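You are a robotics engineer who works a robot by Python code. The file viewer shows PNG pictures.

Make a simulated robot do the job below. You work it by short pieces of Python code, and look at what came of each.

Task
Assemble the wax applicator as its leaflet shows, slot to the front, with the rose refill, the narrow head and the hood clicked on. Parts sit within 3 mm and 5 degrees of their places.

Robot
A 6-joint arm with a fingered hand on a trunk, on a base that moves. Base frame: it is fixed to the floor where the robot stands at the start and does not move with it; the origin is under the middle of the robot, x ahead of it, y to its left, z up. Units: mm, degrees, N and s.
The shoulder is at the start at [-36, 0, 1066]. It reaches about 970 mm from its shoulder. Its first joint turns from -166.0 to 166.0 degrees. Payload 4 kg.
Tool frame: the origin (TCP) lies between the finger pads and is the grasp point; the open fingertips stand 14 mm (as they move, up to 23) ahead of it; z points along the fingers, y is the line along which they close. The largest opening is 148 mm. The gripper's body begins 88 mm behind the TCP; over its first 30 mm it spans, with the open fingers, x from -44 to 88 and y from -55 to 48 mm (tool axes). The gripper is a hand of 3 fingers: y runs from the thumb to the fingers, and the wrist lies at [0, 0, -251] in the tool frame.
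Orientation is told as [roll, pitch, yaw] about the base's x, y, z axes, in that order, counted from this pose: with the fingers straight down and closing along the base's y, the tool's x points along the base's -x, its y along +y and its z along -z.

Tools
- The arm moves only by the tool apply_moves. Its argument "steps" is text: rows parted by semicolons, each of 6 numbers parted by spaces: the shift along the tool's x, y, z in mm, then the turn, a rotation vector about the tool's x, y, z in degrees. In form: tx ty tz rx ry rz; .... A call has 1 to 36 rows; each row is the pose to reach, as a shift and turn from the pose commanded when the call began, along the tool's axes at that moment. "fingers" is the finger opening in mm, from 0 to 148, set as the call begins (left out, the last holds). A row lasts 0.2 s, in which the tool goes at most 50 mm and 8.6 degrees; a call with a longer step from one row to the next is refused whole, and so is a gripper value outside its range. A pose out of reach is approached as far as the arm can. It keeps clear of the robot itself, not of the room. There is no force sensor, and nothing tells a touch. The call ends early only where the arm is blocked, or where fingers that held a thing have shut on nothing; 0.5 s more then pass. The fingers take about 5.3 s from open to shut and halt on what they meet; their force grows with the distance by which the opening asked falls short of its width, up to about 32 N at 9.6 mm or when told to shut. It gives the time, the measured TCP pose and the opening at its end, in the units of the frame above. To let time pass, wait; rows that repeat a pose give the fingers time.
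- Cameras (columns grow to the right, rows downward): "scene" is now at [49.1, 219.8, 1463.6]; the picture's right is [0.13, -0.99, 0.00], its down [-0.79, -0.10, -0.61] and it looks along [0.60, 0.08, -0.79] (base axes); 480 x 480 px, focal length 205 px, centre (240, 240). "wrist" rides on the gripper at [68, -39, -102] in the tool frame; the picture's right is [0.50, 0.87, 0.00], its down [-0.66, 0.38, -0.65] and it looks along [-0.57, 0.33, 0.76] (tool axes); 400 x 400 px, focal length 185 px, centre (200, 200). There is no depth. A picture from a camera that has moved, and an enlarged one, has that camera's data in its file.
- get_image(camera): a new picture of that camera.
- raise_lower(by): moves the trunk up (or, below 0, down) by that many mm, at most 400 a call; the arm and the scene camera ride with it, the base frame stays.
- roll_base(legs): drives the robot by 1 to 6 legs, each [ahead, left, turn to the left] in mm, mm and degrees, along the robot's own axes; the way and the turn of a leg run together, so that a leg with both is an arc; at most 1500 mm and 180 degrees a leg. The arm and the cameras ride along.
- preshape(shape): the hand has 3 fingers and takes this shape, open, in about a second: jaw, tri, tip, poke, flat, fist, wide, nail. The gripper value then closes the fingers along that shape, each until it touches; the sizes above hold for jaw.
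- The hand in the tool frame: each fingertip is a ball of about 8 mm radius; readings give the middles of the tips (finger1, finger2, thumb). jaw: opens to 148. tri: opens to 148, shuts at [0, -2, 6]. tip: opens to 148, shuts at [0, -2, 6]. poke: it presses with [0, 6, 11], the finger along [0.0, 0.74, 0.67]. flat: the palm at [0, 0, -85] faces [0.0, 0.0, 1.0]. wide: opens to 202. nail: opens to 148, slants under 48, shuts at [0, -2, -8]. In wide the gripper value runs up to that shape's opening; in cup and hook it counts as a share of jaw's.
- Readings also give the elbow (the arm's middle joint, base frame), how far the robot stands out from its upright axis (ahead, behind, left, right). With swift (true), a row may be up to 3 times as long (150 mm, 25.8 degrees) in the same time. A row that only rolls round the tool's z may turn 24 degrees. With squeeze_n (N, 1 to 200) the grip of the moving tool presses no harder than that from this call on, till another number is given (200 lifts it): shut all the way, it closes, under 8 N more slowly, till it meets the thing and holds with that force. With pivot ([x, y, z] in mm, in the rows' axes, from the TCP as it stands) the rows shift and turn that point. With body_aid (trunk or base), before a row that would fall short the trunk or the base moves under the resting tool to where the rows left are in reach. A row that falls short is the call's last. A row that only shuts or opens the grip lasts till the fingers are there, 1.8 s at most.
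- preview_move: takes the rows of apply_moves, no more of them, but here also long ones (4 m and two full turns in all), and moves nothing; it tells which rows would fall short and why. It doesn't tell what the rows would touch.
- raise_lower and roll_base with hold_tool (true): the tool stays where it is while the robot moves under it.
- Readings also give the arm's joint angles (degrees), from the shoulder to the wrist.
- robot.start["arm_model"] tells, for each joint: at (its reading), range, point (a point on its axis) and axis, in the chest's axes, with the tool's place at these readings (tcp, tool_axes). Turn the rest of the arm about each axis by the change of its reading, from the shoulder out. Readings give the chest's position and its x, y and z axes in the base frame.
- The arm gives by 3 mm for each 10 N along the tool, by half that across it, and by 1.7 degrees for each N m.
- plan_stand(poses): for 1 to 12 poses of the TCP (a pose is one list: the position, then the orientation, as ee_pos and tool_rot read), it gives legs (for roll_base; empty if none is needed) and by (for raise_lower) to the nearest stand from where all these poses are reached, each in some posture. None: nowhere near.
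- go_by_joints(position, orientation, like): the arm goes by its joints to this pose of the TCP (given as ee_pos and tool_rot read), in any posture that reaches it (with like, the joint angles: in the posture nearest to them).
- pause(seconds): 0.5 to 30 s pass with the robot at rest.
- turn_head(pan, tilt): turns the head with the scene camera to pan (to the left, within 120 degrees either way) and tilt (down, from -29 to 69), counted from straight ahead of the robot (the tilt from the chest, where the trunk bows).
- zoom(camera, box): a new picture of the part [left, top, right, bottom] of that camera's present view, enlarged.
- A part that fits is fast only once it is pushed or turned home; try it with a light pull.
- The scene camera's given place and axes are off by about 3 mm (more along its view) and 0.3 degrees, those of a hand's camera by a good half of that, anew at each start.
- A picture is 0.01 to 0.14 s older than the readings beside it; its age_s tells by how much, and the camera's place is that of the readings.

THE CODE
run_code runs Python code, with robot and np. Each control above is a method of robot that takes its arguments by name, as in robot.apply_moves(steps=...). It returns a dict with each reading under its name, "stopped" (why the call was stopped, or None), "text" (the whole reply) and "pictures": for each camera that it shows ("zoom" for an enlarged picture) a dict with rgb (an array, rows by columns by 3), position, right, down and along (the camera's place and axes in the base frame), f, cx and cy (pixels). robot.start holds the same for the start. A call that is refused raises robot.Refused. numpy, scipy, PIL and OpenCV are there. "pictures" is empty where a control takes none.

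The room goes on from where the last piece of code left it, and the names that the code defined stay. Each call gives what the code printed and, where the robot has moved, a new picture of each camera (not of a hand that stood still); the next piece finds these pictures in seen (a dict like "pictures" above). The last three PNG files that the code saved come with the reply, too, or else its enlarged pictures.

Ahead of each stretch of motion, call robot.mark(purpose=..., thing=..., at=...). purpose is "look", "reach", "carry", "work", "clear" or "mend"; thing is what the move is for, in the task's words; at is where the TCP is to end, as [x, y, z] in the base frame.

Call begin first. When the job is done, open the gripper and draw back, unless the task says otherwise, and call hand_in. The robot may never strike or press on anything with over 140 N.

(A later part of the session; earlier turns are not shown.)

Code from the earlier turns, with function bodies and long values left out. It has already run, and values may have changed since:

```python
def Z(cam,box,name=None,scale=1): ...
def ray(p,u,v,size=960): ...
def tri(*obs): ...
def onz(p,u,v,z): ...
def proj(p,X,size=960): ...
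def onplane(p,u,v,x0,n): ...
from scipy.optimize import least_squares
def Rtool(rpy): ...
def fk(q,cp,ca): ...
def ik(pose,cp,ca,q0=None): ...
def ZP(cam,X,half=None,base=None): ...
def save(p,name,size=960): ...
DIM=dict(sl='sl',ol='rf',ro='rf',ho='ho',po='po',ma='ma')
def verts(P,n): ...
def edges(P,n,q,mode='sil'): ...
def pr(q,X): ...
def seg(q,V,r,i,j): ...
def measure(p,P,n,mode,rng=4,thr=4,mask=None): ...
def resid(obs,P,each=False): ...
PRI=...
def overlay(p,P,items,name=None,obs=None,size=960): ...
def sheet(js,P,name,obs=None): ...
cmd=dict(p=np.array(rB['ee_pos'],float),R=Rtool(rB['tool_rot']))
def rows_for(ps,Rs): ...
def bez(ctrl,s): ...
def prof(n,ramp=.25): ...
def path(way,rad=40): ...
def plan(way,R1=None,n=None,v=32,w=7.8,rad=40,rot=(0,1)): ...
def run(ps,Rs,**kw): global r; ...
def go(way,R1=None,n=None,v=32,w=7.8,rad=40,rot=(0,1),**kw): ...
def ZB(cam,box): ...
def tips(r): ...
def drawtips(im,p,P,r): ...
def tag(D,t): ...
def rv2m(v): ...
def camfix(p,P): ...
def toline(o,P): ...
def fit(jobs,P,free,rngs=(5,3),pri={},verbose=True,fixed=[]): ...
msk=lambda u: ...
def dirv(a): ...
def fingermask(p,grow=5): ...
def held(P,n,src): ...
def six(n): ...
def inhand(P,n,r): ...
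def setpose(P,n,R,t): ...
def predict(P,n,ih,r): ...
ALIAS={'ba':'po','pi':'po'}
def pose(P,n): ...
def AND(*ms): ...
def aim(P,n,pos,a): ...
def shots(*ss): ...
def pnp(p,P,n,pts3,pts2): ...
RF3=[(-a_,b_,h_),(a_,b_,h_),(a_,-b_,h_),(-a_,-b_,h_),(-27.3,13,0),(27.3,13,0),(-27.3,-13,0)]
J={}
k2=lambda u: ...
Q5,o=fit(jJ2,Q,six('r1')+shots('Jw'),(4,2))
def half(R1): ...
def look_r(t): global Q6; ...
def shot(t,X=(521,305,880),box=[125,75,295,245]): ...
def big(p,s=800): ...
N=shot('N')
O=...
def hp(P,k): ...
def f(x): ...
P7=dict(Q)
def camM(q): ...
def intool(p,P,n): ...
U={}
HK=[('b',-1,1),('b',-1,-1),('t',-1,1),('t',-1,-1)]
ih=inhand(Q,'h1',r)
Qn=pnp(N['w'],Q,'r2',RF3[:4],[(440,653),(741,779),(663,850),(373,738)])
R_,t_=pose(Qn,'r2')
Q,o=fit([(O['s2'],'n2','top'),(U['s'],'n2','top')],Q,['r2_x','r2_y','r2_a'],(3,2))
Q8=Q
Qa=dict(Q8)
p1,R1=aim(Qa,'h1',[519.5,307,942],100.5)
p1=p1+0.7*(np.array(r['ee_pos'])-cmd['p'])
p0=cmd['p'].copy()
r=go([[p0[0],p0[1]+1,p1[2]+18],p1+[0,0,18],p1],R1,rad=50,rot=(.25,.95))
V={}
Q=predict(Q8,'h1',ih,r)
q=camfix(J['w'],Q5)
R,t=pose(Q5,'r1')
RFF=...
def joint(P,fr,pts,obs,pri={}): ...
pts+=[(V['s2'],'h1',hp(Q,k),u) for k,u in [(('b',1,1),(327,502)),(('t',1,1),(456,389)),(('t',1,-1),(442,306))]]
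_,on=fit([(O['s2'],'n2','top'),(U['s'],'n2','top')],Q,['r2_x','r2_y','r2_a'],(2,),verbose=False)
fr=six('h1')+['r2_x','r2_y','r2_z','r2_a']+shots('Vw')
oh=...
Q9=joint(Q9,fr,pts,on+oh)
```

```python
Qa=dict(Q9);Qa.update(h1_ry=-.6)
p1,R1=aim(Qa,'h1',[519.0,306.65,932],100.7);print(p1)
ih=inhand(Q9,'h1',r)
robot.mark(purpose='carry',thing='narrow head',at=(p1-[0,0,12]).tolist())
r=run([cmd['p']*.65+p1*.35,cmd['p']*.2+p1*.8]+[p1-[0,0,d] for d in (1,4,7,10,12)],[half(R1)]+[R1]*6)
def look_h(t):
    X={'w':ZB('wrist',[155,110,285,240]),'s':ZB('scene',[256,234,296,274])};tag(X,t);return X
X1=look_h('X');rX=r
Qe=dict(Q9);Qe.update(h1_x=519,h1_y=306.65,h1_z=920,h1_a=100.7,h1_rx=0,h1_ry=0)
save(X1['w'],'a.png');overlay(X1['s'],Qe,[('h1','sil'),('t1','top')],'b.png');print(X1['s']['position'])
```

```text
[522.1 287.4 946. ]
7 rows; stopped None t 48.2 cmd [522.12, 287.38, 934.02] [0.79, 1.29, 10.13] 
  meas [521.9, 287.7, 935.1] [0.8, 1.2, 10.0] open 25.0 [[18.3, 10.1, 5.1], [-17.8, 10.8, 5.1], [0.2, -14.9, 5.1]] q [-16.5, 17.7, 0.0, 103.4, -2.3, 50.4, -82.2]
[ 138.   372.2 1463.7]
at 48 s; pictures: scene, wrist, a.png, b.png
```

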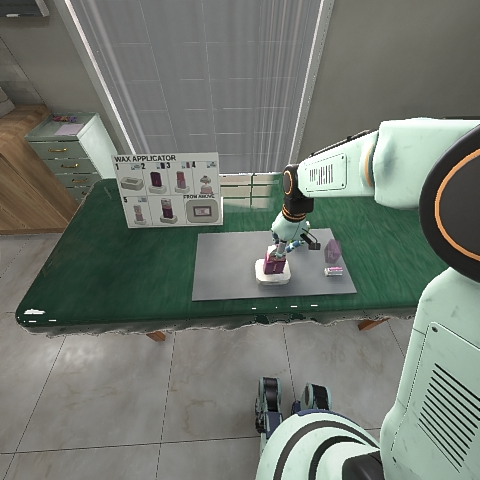

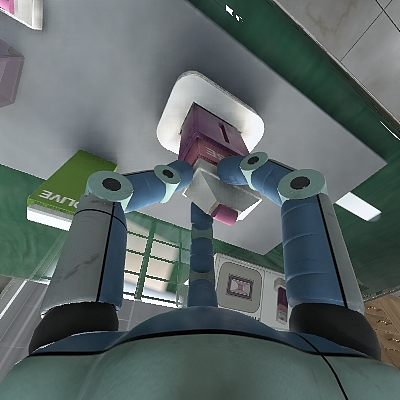

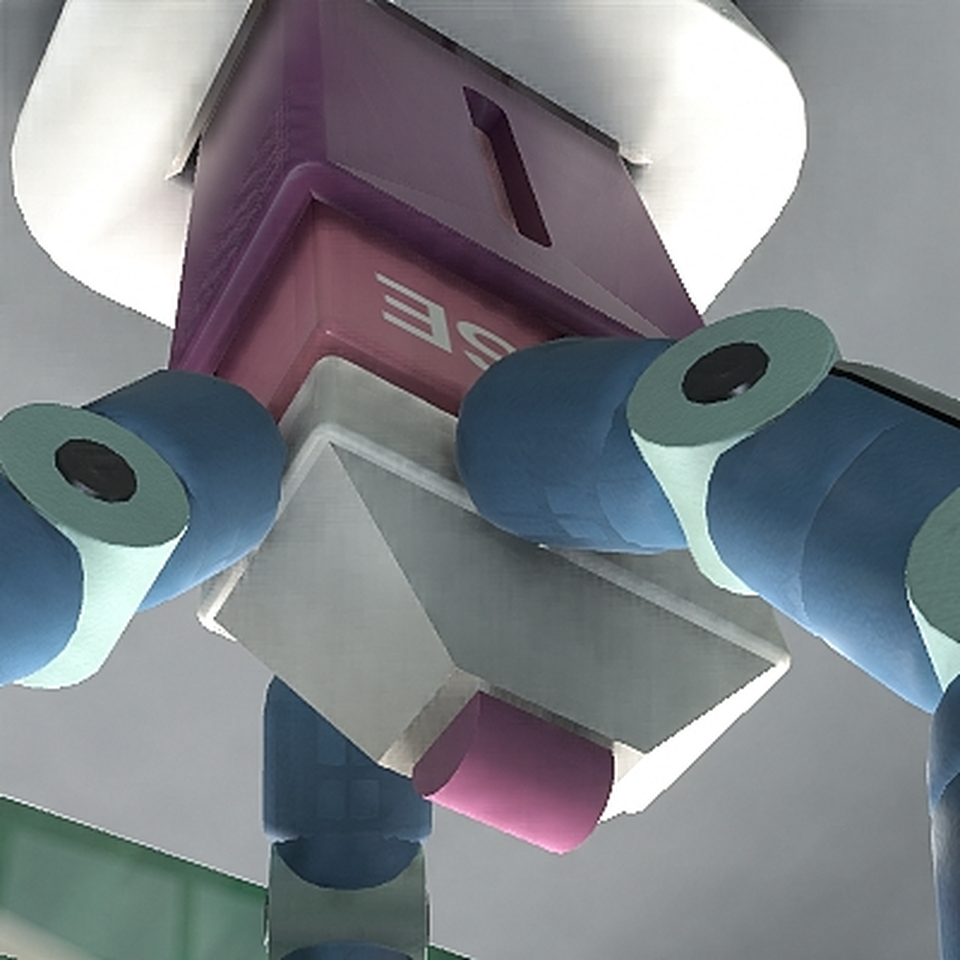

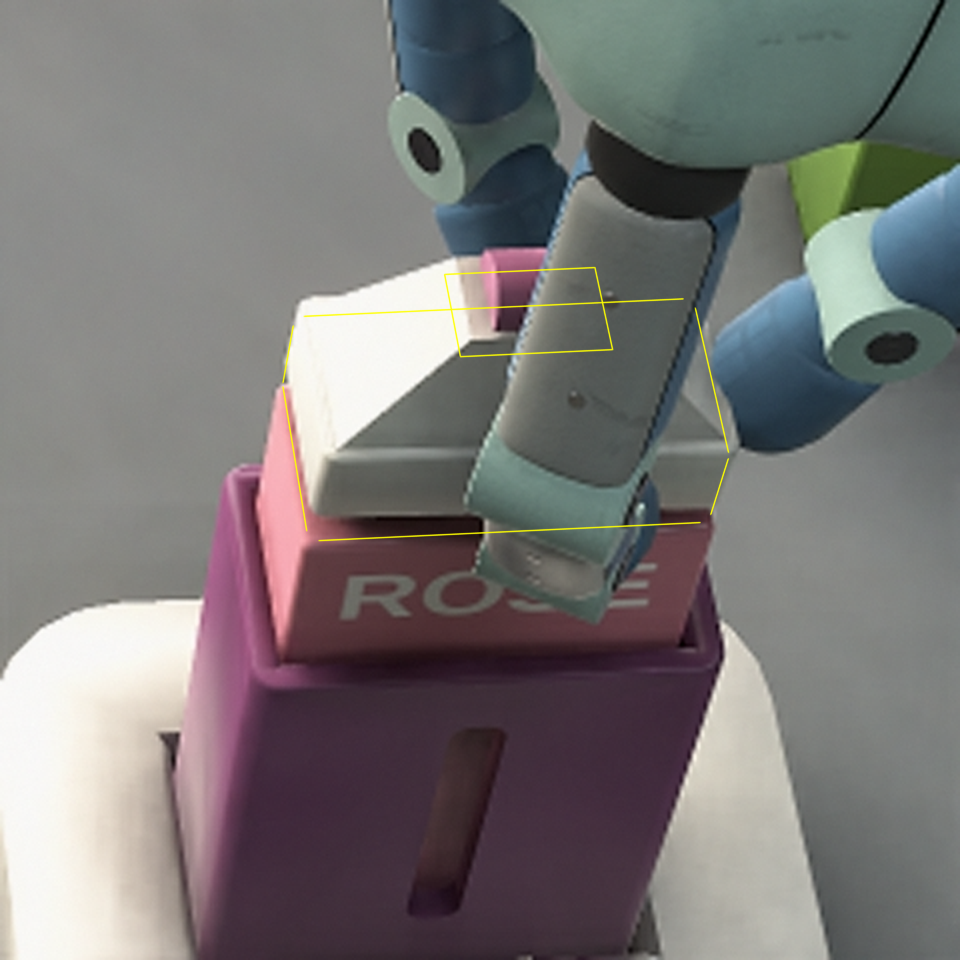

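```python
Q=predict(Q9,'h1',ih,r)
pts=[(X1['w'],'r2',X,u) for X,u in zip(RFF[1:],[(325,331),(376,271),(447,351),(382,318)])]
pts+=[(X1['w'],'h1',hp(Q,k),u) for k,u in [(('b',-1,1),(329,440)),(('b',-1,-1),(215,619)),(('t',-1,1),(457,668)),(('t',-1,-1),(380,762)),(('b',1,1),(776,662)),(('t',1,1),(644,754))]]
pts+=[(X1['s'],'h1',hp(Q,k),u) for k,u in [(('b',1,1),(338,449)),(('t',1,1),(469,341)),(('t',1,-1),(456,257))]]
# refill corner features in scene, from V
q=camfix(V['s2'],Q9);R,t=pose(Q9,'r2')
RS=[R.T@(onplane(q,*u,t+R[:,1]*13.05,R[:,1])-t) for u in [(317,738),(634,681)]]
pts+=[(X1['s'],'r2',X,u) for X,u in zip(RS,[(339,620),(656,565)])]
fr=six('h1')+['r2_x','r2_y','r2_z']+shots('Xw')
Q10=joint(Q,fr,pts,[])
_,oh=fit([(X1['w'],'h1','sil',AND(fingermask(X1['w'],3),lambda u:(u[:,1]<615)|(u[:,0]>640)))],Q10,['h1_x'],(2,),verbose=False)
Q10=joint(Q10,fr,pts,oh)
overlay(X1['w'],Q10,[('h1','sil'),('b1','top'),('t1','top')],'a.png',oh);overlay(X1['s'],Q10,[('h1','sil'),('t1','top')],'c.png')
```

```text
{'h1_x': 518.51, 'h1_y': 307.11, 'h1_z': 923.14, 'h1_a': 100.83, 'h1_rx': 2.51, 'h1_ry': 1.28, 'r2_x': 518.41, 'r2_y': 306.72, 'r2_z': 803.98, 'Xw_tx': 0.28, 'Xw_ty': 0.51, 'Xw_tz': 0.3, 'Xw_rx': -0.05, 'Xw_ry': -0.01, 'Xw_rz': 0.02}
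[ 0.3 -1.  -1.2  1.5  0.5  1.   0.1 -2.   0.5  0.2  0.4 -0.2  0.1 -0.2 -0.4  1.  -0.6  0.1  0.1 -0.4 -0.6  0.7  1.6 -0.7 -0.1  0.5 -0.   0.3 -0.1 -0.7  0.4
  0.7  0.4 -0.4 -0.1  0.1]
{'h1_x': 518.34, 'h1_y': 307.33, 'h1_z': 923.42, 'h1_a': 100.94, 'h1_rx': 2.92, 'h1_ry': 1.16, 'r2_x': 518.19, 'r2_y': 306.77, 'r2_z': 804.33, 'Xw_tx': 0.47, 'Xw_ty': 0.53, 'Xw_tz': 0.41, 'Xw_rx': -0.04, 'Xw_ry': 0.0, 'Xw_rz': 0.01}
[ 0.2 -1.  -1.2  1.4  0.6  1.1  0.1 -2.   0.4 -0.1  0.4  0.1 -0.1 -0.4 -0.6  1.2  0.3  0.8  0.5 -0.1 -0.8  0.6  1.9 -0.6  0.   0.5 -0.1  0.3 -0.1 -0.7 -0.4
  0.   0.1  1.1  0.7  0.8  0.6 -0.4  0.   0.1]
at 48 s; pictures: a.png, c.png
```

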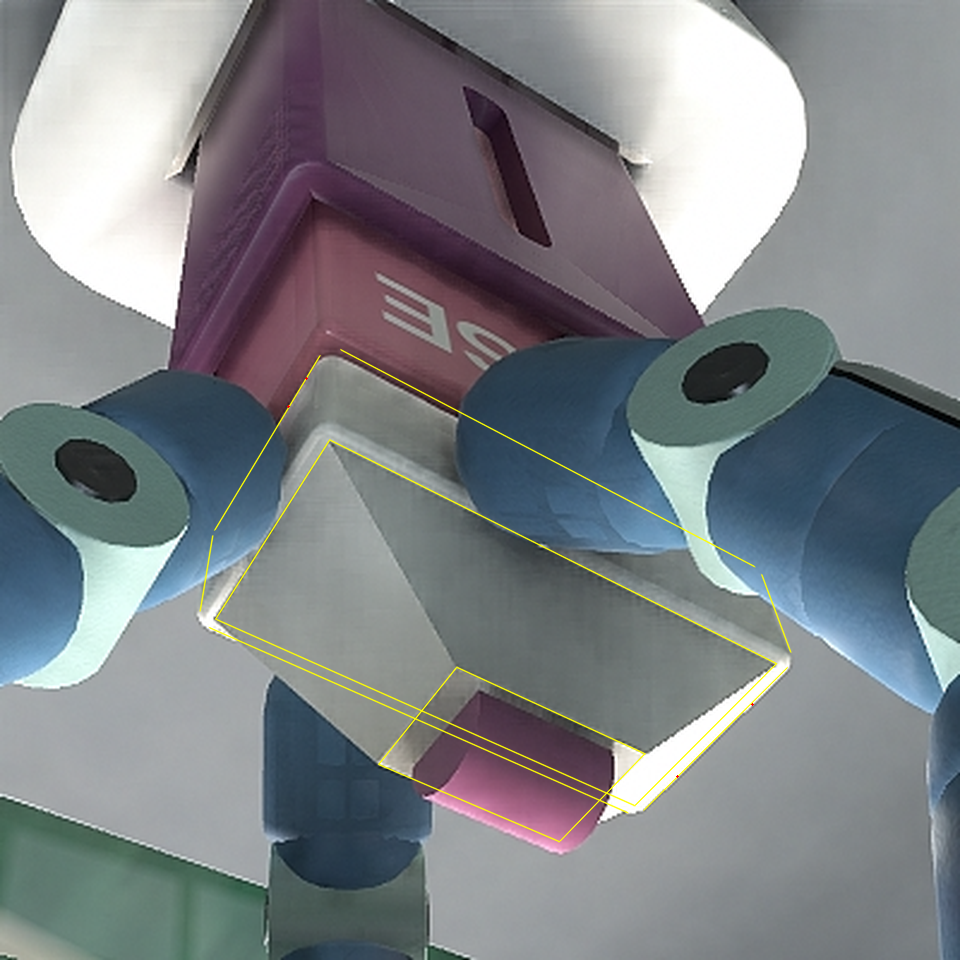

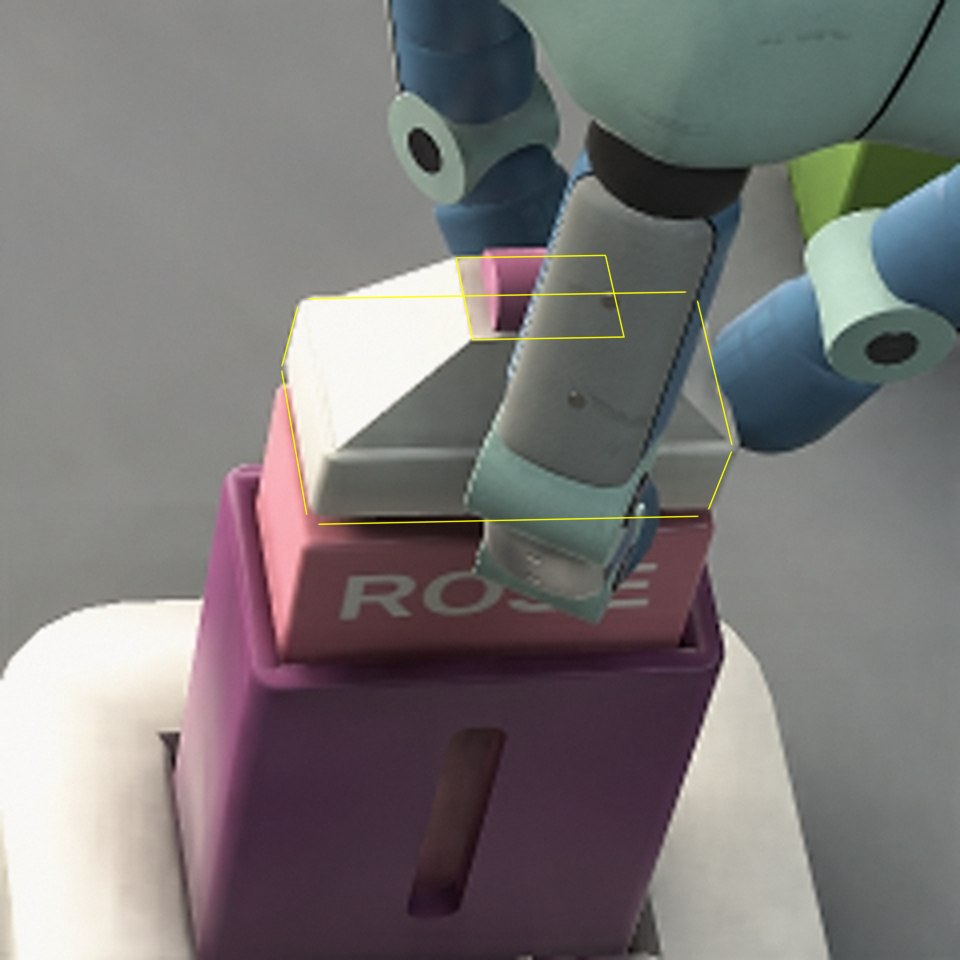

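```python
ih=inhand(Q10,'h1',r)
Qa=dict(Q10);Qa.update(h1_ry=.8)
p1,R1=aim(Qa,'h1',[518.6,307.0,918.5],100.8);print(p1)
robot.mark(purpose='work',thing='narrow head',at=p1.tolist())
p0=cmd['p'].copy()
r=run([p0,p0+(p1-p0)*.25,p0+(p1-p0)*.55,p0+(p1-p0)*.85,p1],[cmd['R'],half(R1),R1,R1,R1],fingers=0,squeeze_n=28)
X2=look_h('Y');rY=r
save(X2['w'],'a.png');overlay(X2['s'],Qe,[('h1','sil'),('t1','top')],'b.png');print(X2['s']['position'])
```

```text
[522.2 287.7 930.1]
5 rows; stopped None t 49.5 cmd [522.16, 287.67, 930.13] [-2.22, 1.01, 9.93] 
  meas [522.7, 287.7, 933.1] [-2.0, 0.7, 9.9] open 24.8 [[17.4, 10.3, 4.5], [-18.4, 9.5, 4.2], [0.5, -14.6, 4.2]] q [-18.0, 18.0, 0.0, 103.6, -6.3, 50.2, -78.0]
[ 137.6  372.1 1463.7]
at 49 s; pictures: scene, wrist, a.png, b.png
```

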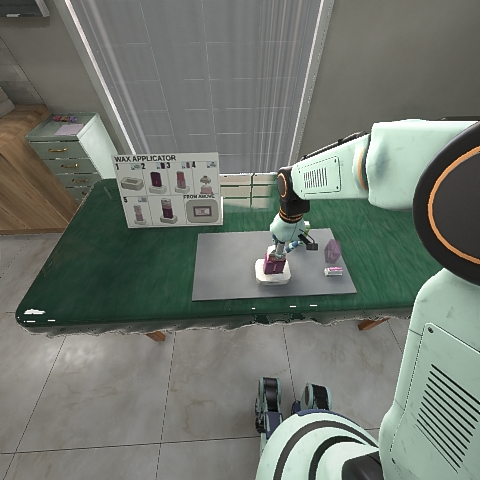

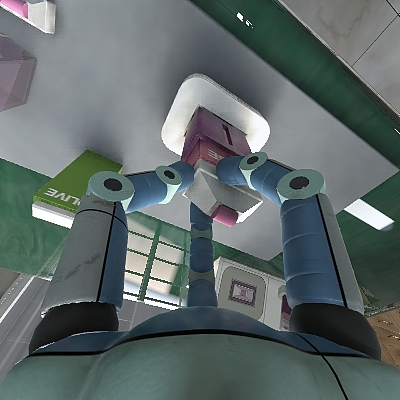

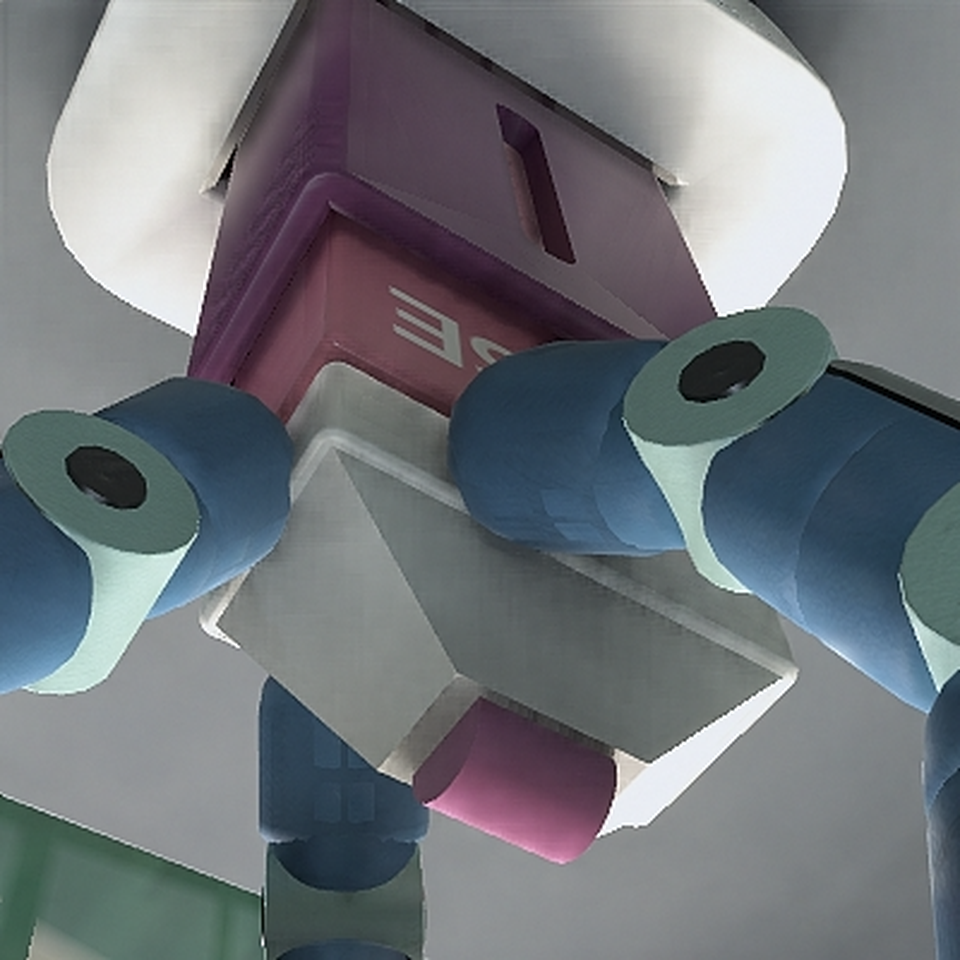

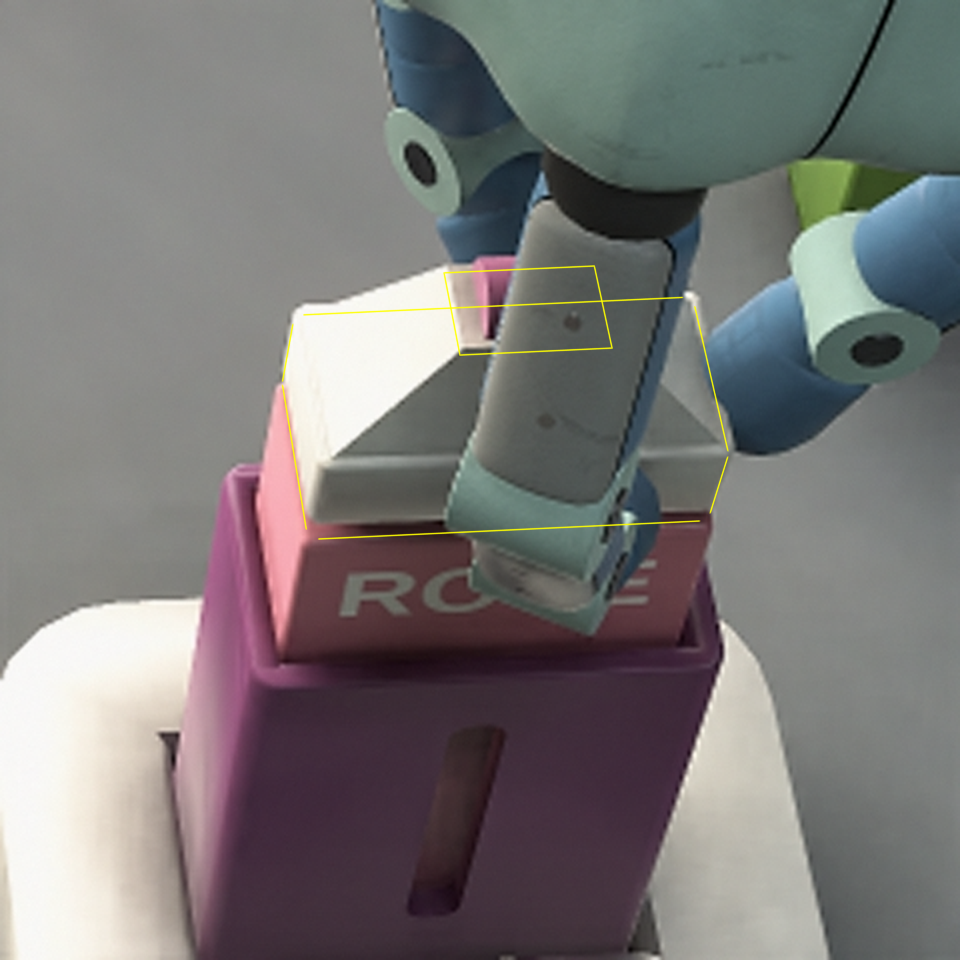

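```python
def about(c,rv,d):
    dR=rv2m(rv);e=np.array(r['ee_pos']);return cmd['p']+(np.array(c)+dR@(e-c)-e)+d,dR@cmd['R']
p1,R1=about([518.6,307,925],-2*dirv(10.5),np.array([-.3,0,-5]));print(p1)
robot.mark(purpose='work',thing='narrow head',at=p1.tolist())
r=go([p1],R1,n=3)
X3=look_h('Z')
save(X3['w'],'a.png');overlay(X3['s'],Qe,[('h1','sil'),('t1','top')],'b.png');print(X3['s']['position'])
```

```text
[521.8 288.  925.8]
3 rows; stopped None t 50.4 cmd [521.81, 287.96, 925.82] [-4.22, 0.99, 9.89] 
  meas [521.6, 287.7, 930.0] [-3.9, 0.3, 9.9] open 25.0 [[17.6, 10.2, 4.1], [-18.4, 9.5, 4.2], [0.5, -14.6, 4.2]] q [-19.0, 18.4, 0.0, 103.8, -9.0, 49.9, -75.2]
[ 137.4  372.3 1463.7]
at 50 s; pictures: scene, wrist, a.png, b.png
```

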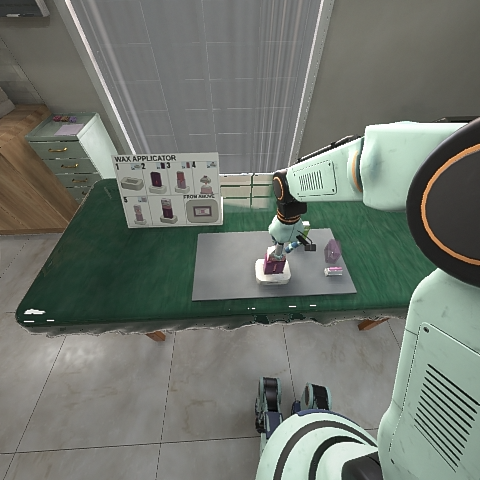

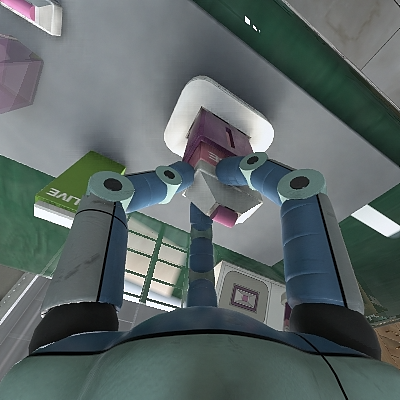

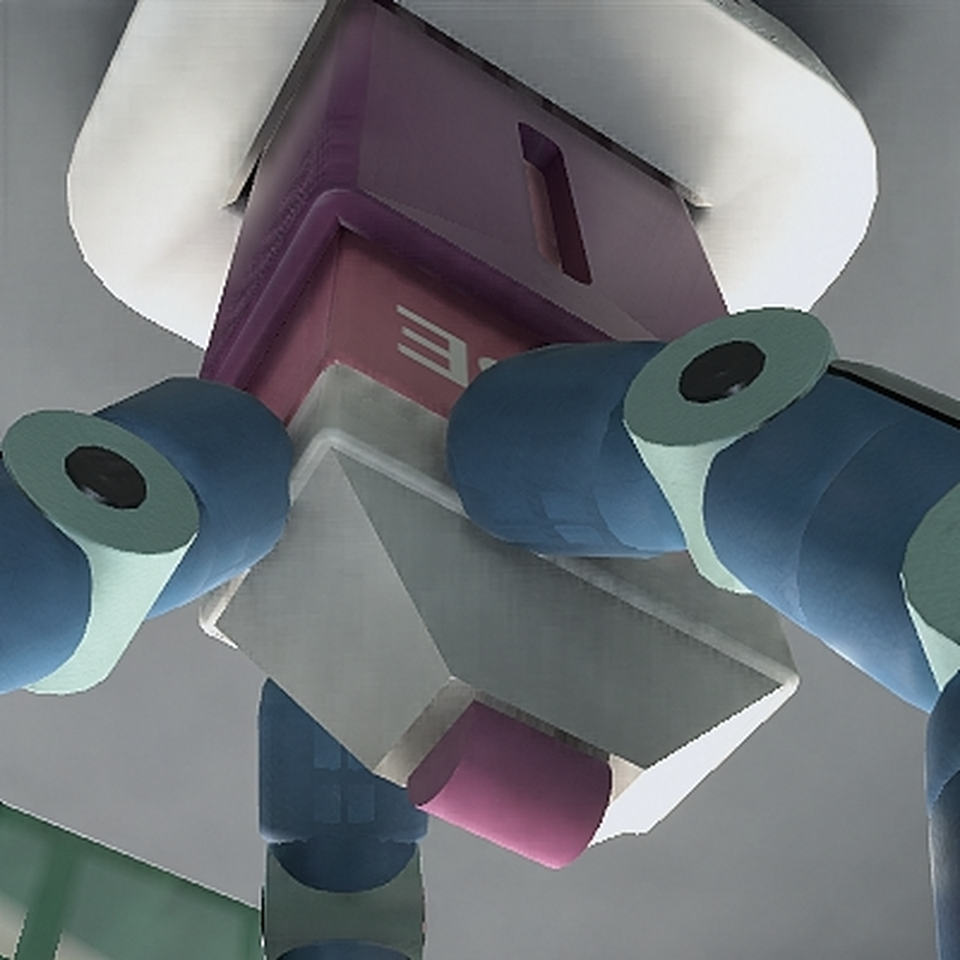

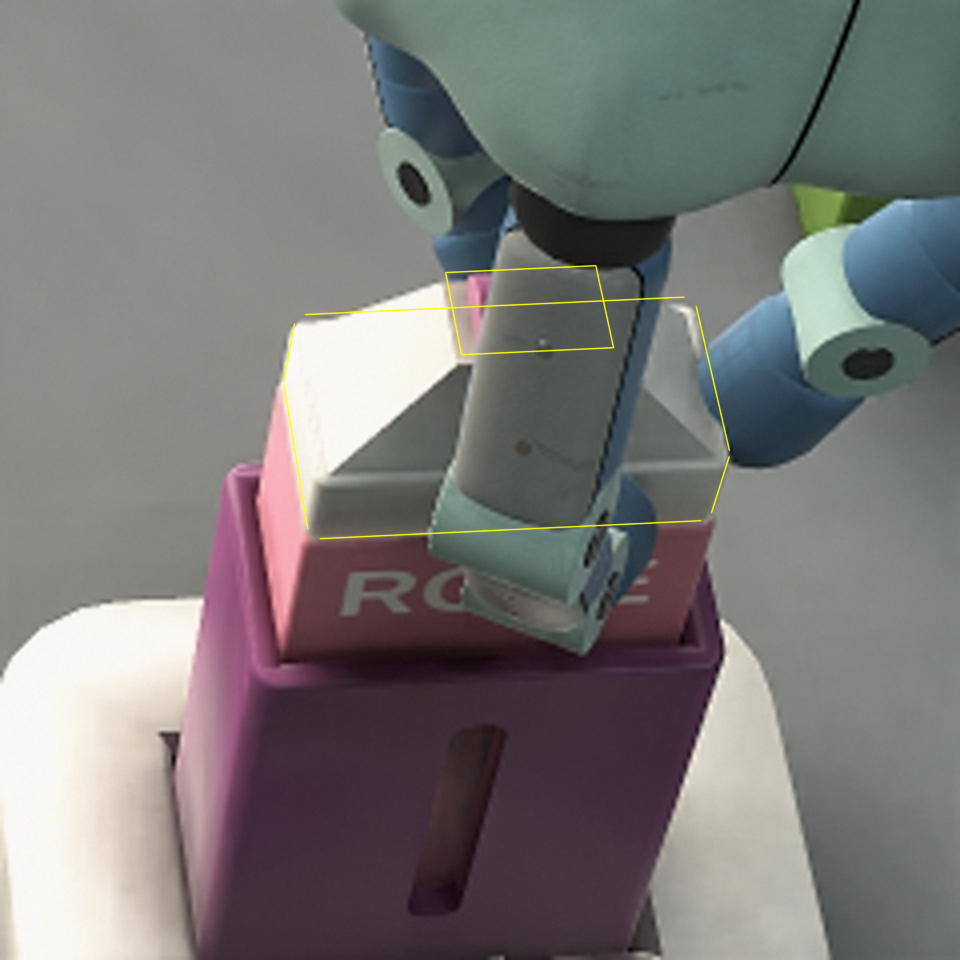

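```python
p1,R1=about([518.6,307,925],0.7*dirv(10.5),np.array([-.5,0,8.0]));print(p1)
robot.mark(purpose='work',thing='narrow head',at=p1.tolist())
r=go([p1],R1,n=3,fingers=0,squeeze_n=15)
X4=look_h('Z')
save(X4['w'],'a.png');overlay(X4['s'],Qe,[('h1','sil'),('t1','top')],'b.png');print(X4['s']['position'])
```

```text
[521.3 287.9 933.6]
3 rows; stopped None t 51.5 cmd [521.32, 287.9, 933.58] [-3.52, 1.0, 9.91] 
  meas [522.1, 289.4, 933.0] [-3.5, 0.9, 10.0] open 24.5 [[18.0, 11.2, 5.3], [-19.3, 11.1, 3.3], [-0.1, -14.9, 4.8]] q [-18.9, 18.2, 0.0, 103.4, -8.4, 50.8, -75.9]
[ 138.5  372.5 1463.6]
at 51 s; pictures: scene, wrist, a.png, b.png
```

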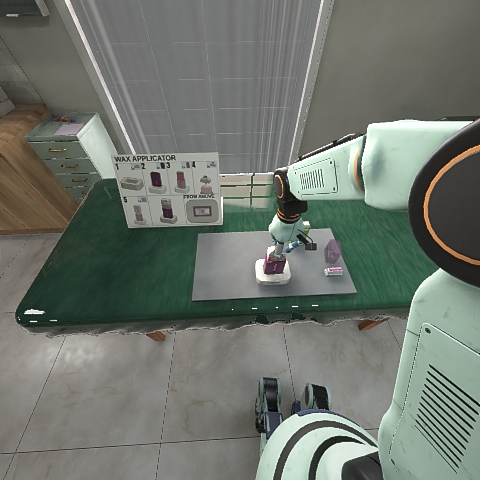

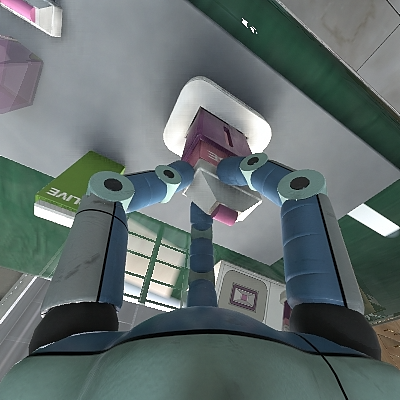

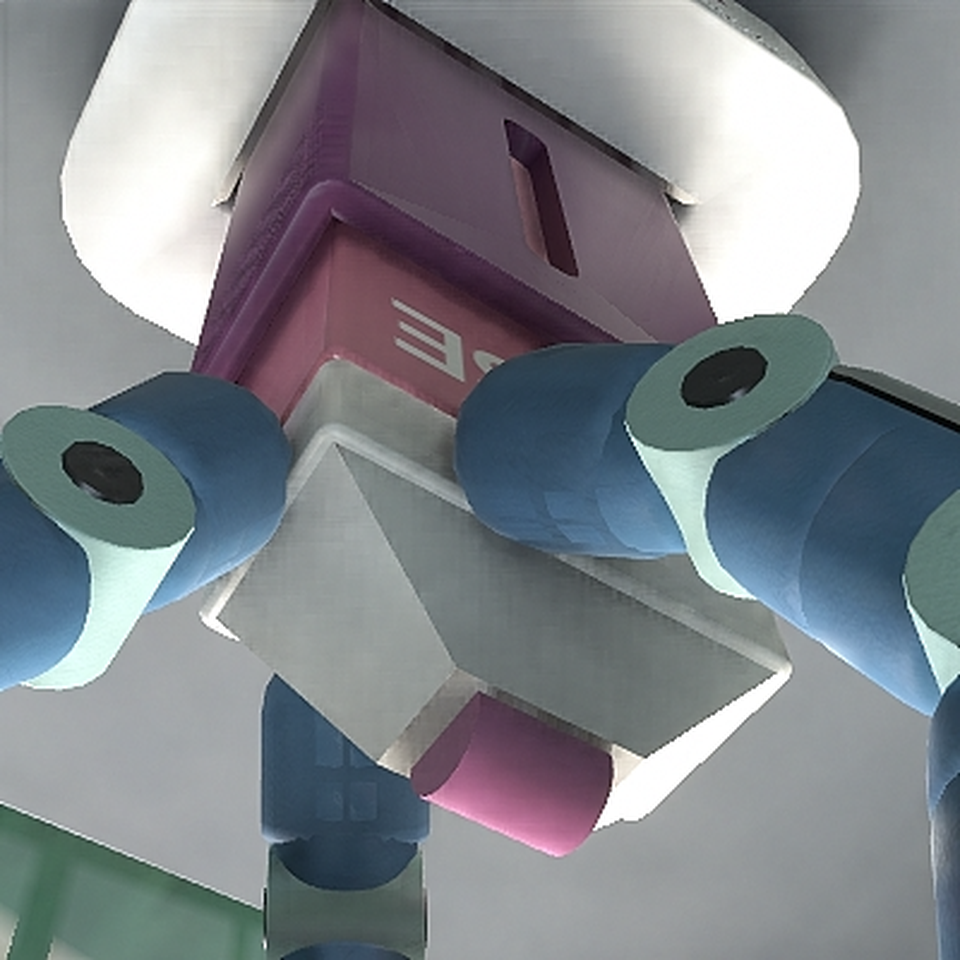

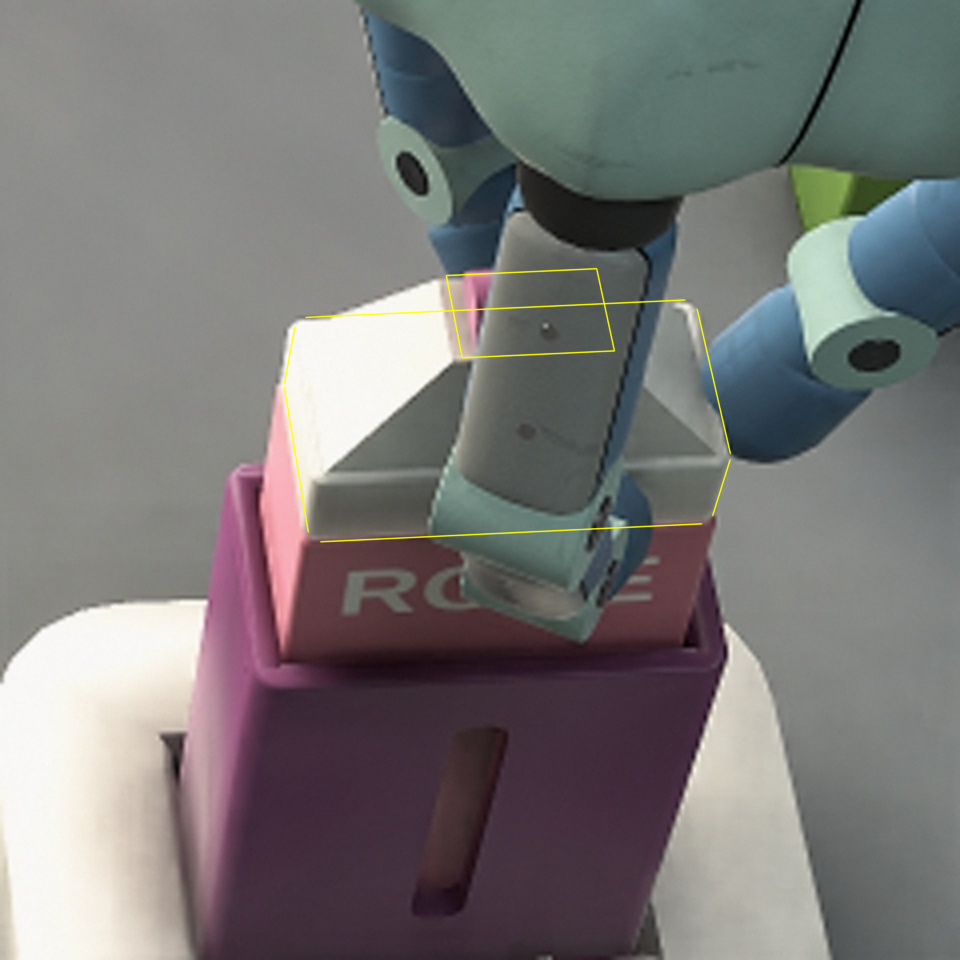

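```python
r=go([cmd['p']+[0,0,3]],n=2)
X5=look_h('Z')
save(X5['w'],'a.png');overlay(X5['s'],Qe,[('h1','sil'),('t1','top')],'b.png');print(X5['s']['position'])
hz=ZP('scene',np.array([624,83,815]),half=24);save(hz,'c.png')
```

```text
2 rows; stopped None t 52.1 cmd [521.32, 287.9, 936.58] [-3.52, 1.0, 9.91] 
  meas [522.4, 289.1, 937.3] [-3.5, 0.9, 10.0] open 24.6 [[18.0, 11.2, 5.3], [-17.9, 11.1, 5.2], [-0.1, -14.9, 4.8]] q [-18.9, 17.9, 0.0, 103.2, -8.3, 51.2, -75.9]
[ 138.4  372.5 1463.6]
at 52 s; pictures: scene, wrist, a.png, b.png, c.png
```

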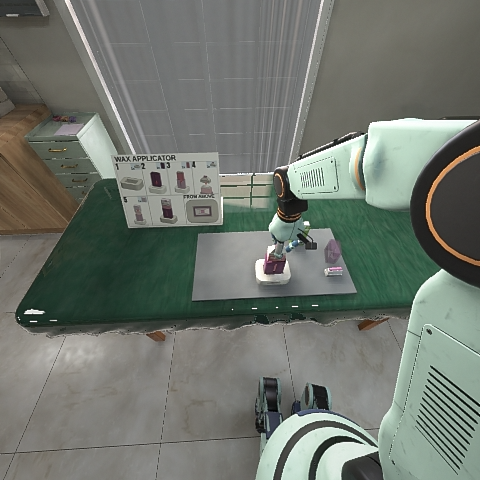

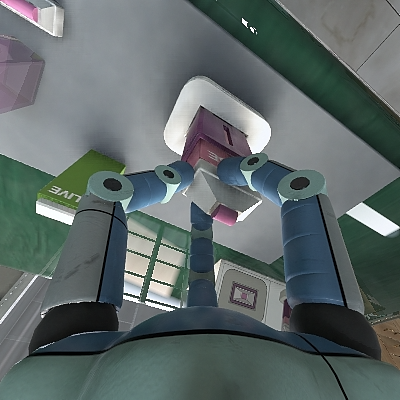

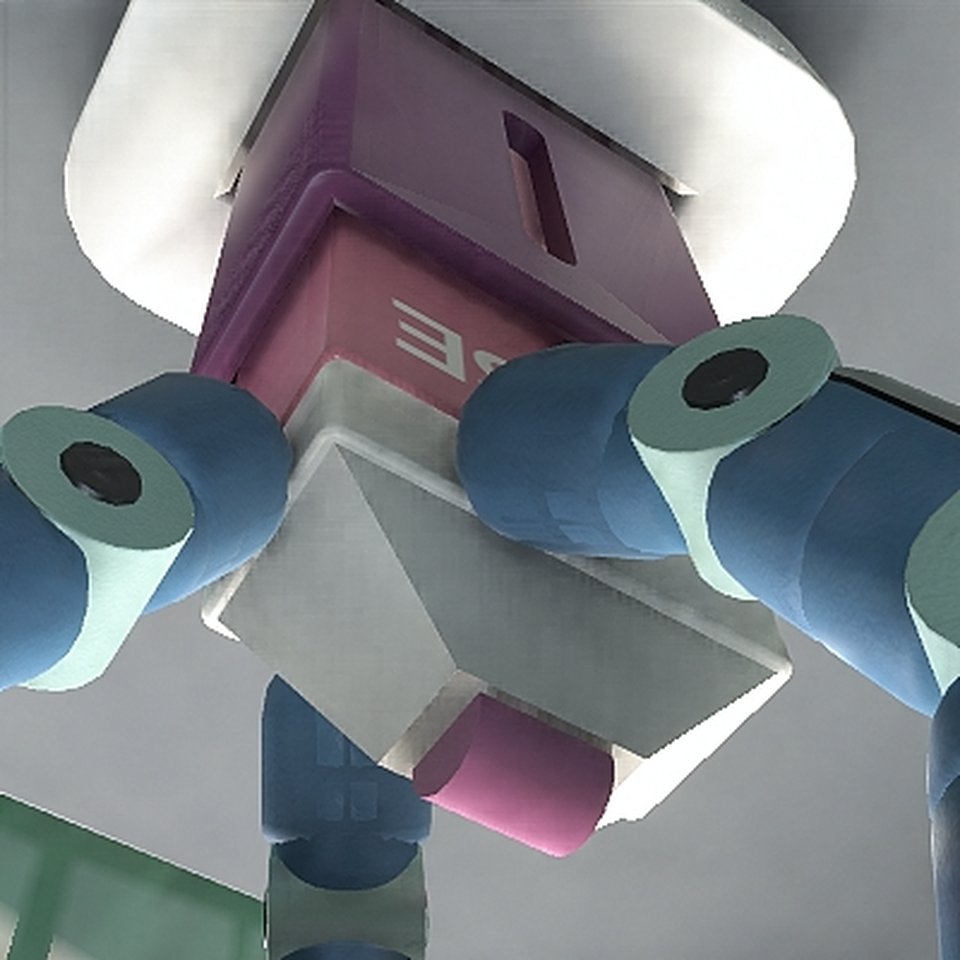

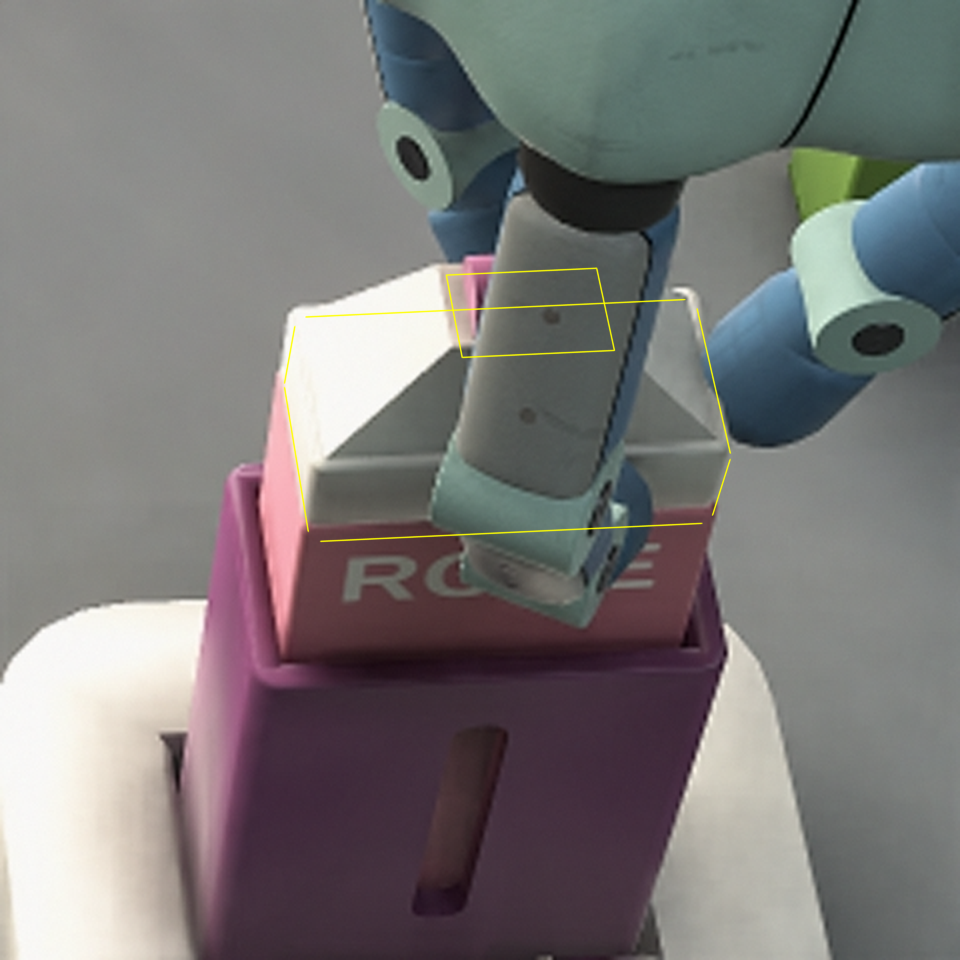

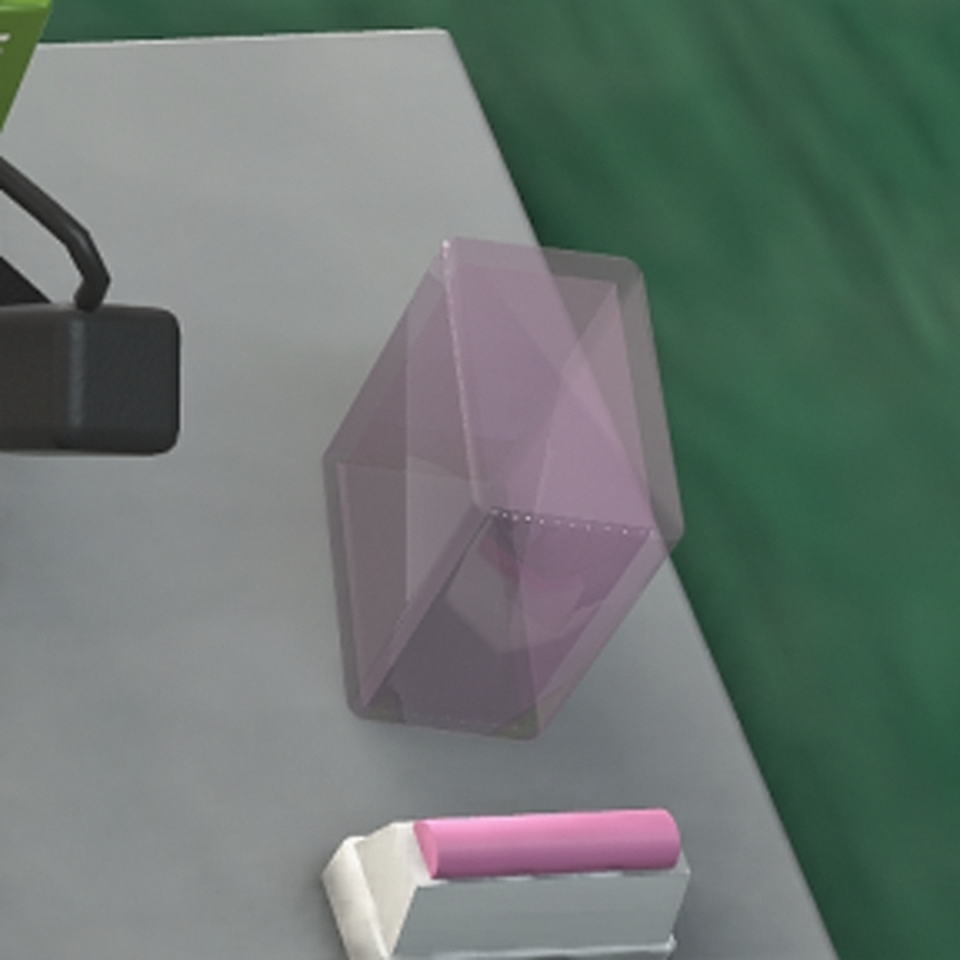

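```python
robot.mark(purpose='work',thing='narrow head',at=(cmd['p']-[0,0,4.5]).tolist())
r=go([cmd['p']+[0,-.3,-4.5]],n=2)
robot.mark(purpose='clear',thing='narrow head',at=[521,288,990])
r=run([cmd['p']],[cmd['R']],fingers=68)
g=np.array([624.4,83.5,878])-11.5*dirv(-1.7)
if r['opening']>45:
    robot.mark(purpose='reach',thing='hood',at=[g[0],g[1],843])
    r=go([[521.3,287,1000],[g[0],g[1],975],g],[0,0,-91.7],rad=35,rot=(.15,.88))
    AA={}
    AA['w']=ZB('wrist',[150,90,280,220]);AA['s']=ZB('scene',[238,218,318,298]);tag(AA,'Q');rQ=r
    overlay(AA['w'],Q10,[('ho','sil')],'a.png');overlay(AA['s'],Qe,[('h1','silnt'),('t1','top'),('s2','silv')],'b.png')
```

```text
2 rows; stopped None t 53.0 cmd [521.32, 287.6, 932.08] [-3.52, 1.0, 9.91] 
  meas [520.4, 288.6, 932.1] [-3.5, 0.8, 10.0] open 24.9 [[18.0, 11.2, 5.3], [-17.9, 11.1, 5.2], [-0.1, -14.9, 4.8]] q [-18.9, 18.2, 0.0, 103.5, -8.4, 50.6, -75.8]
1 rows; stopped None t 54.2 cmd [521.32, 287.6, 932.08] [-3.52, 1.0, 9.91] 
  meas [520.4, 288.7, 932.4] [-3.7, 1.0, 10.1] open 68.6 [[35.8, 21.7, 5.6], [-37.2, 21.2, 6.8], [-0.1, -42.0, 6.1]] q [-18.9, 18.2, 0.0, 103.5, -8.5, 50.7, -75.7]
22 rows; stopped None t 58.9 cmd [612.91, 83.84, 878.0] [0.0, 0.0, -91.7] 
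  meas [611.7, 85.0, 876.3] [-0.1, 0.0, -91.8] open 68.2 [[35.8, 21.7, 5.6], [-37.2, 21.2, 6.8], [-0.1, -42.0, 6.1]] q [7.2, 31.4, 0.0, 89.1, 1.6, 49.6, -6.3]
at 59 s; pictures: scene, wrist, a.png, b.png
```

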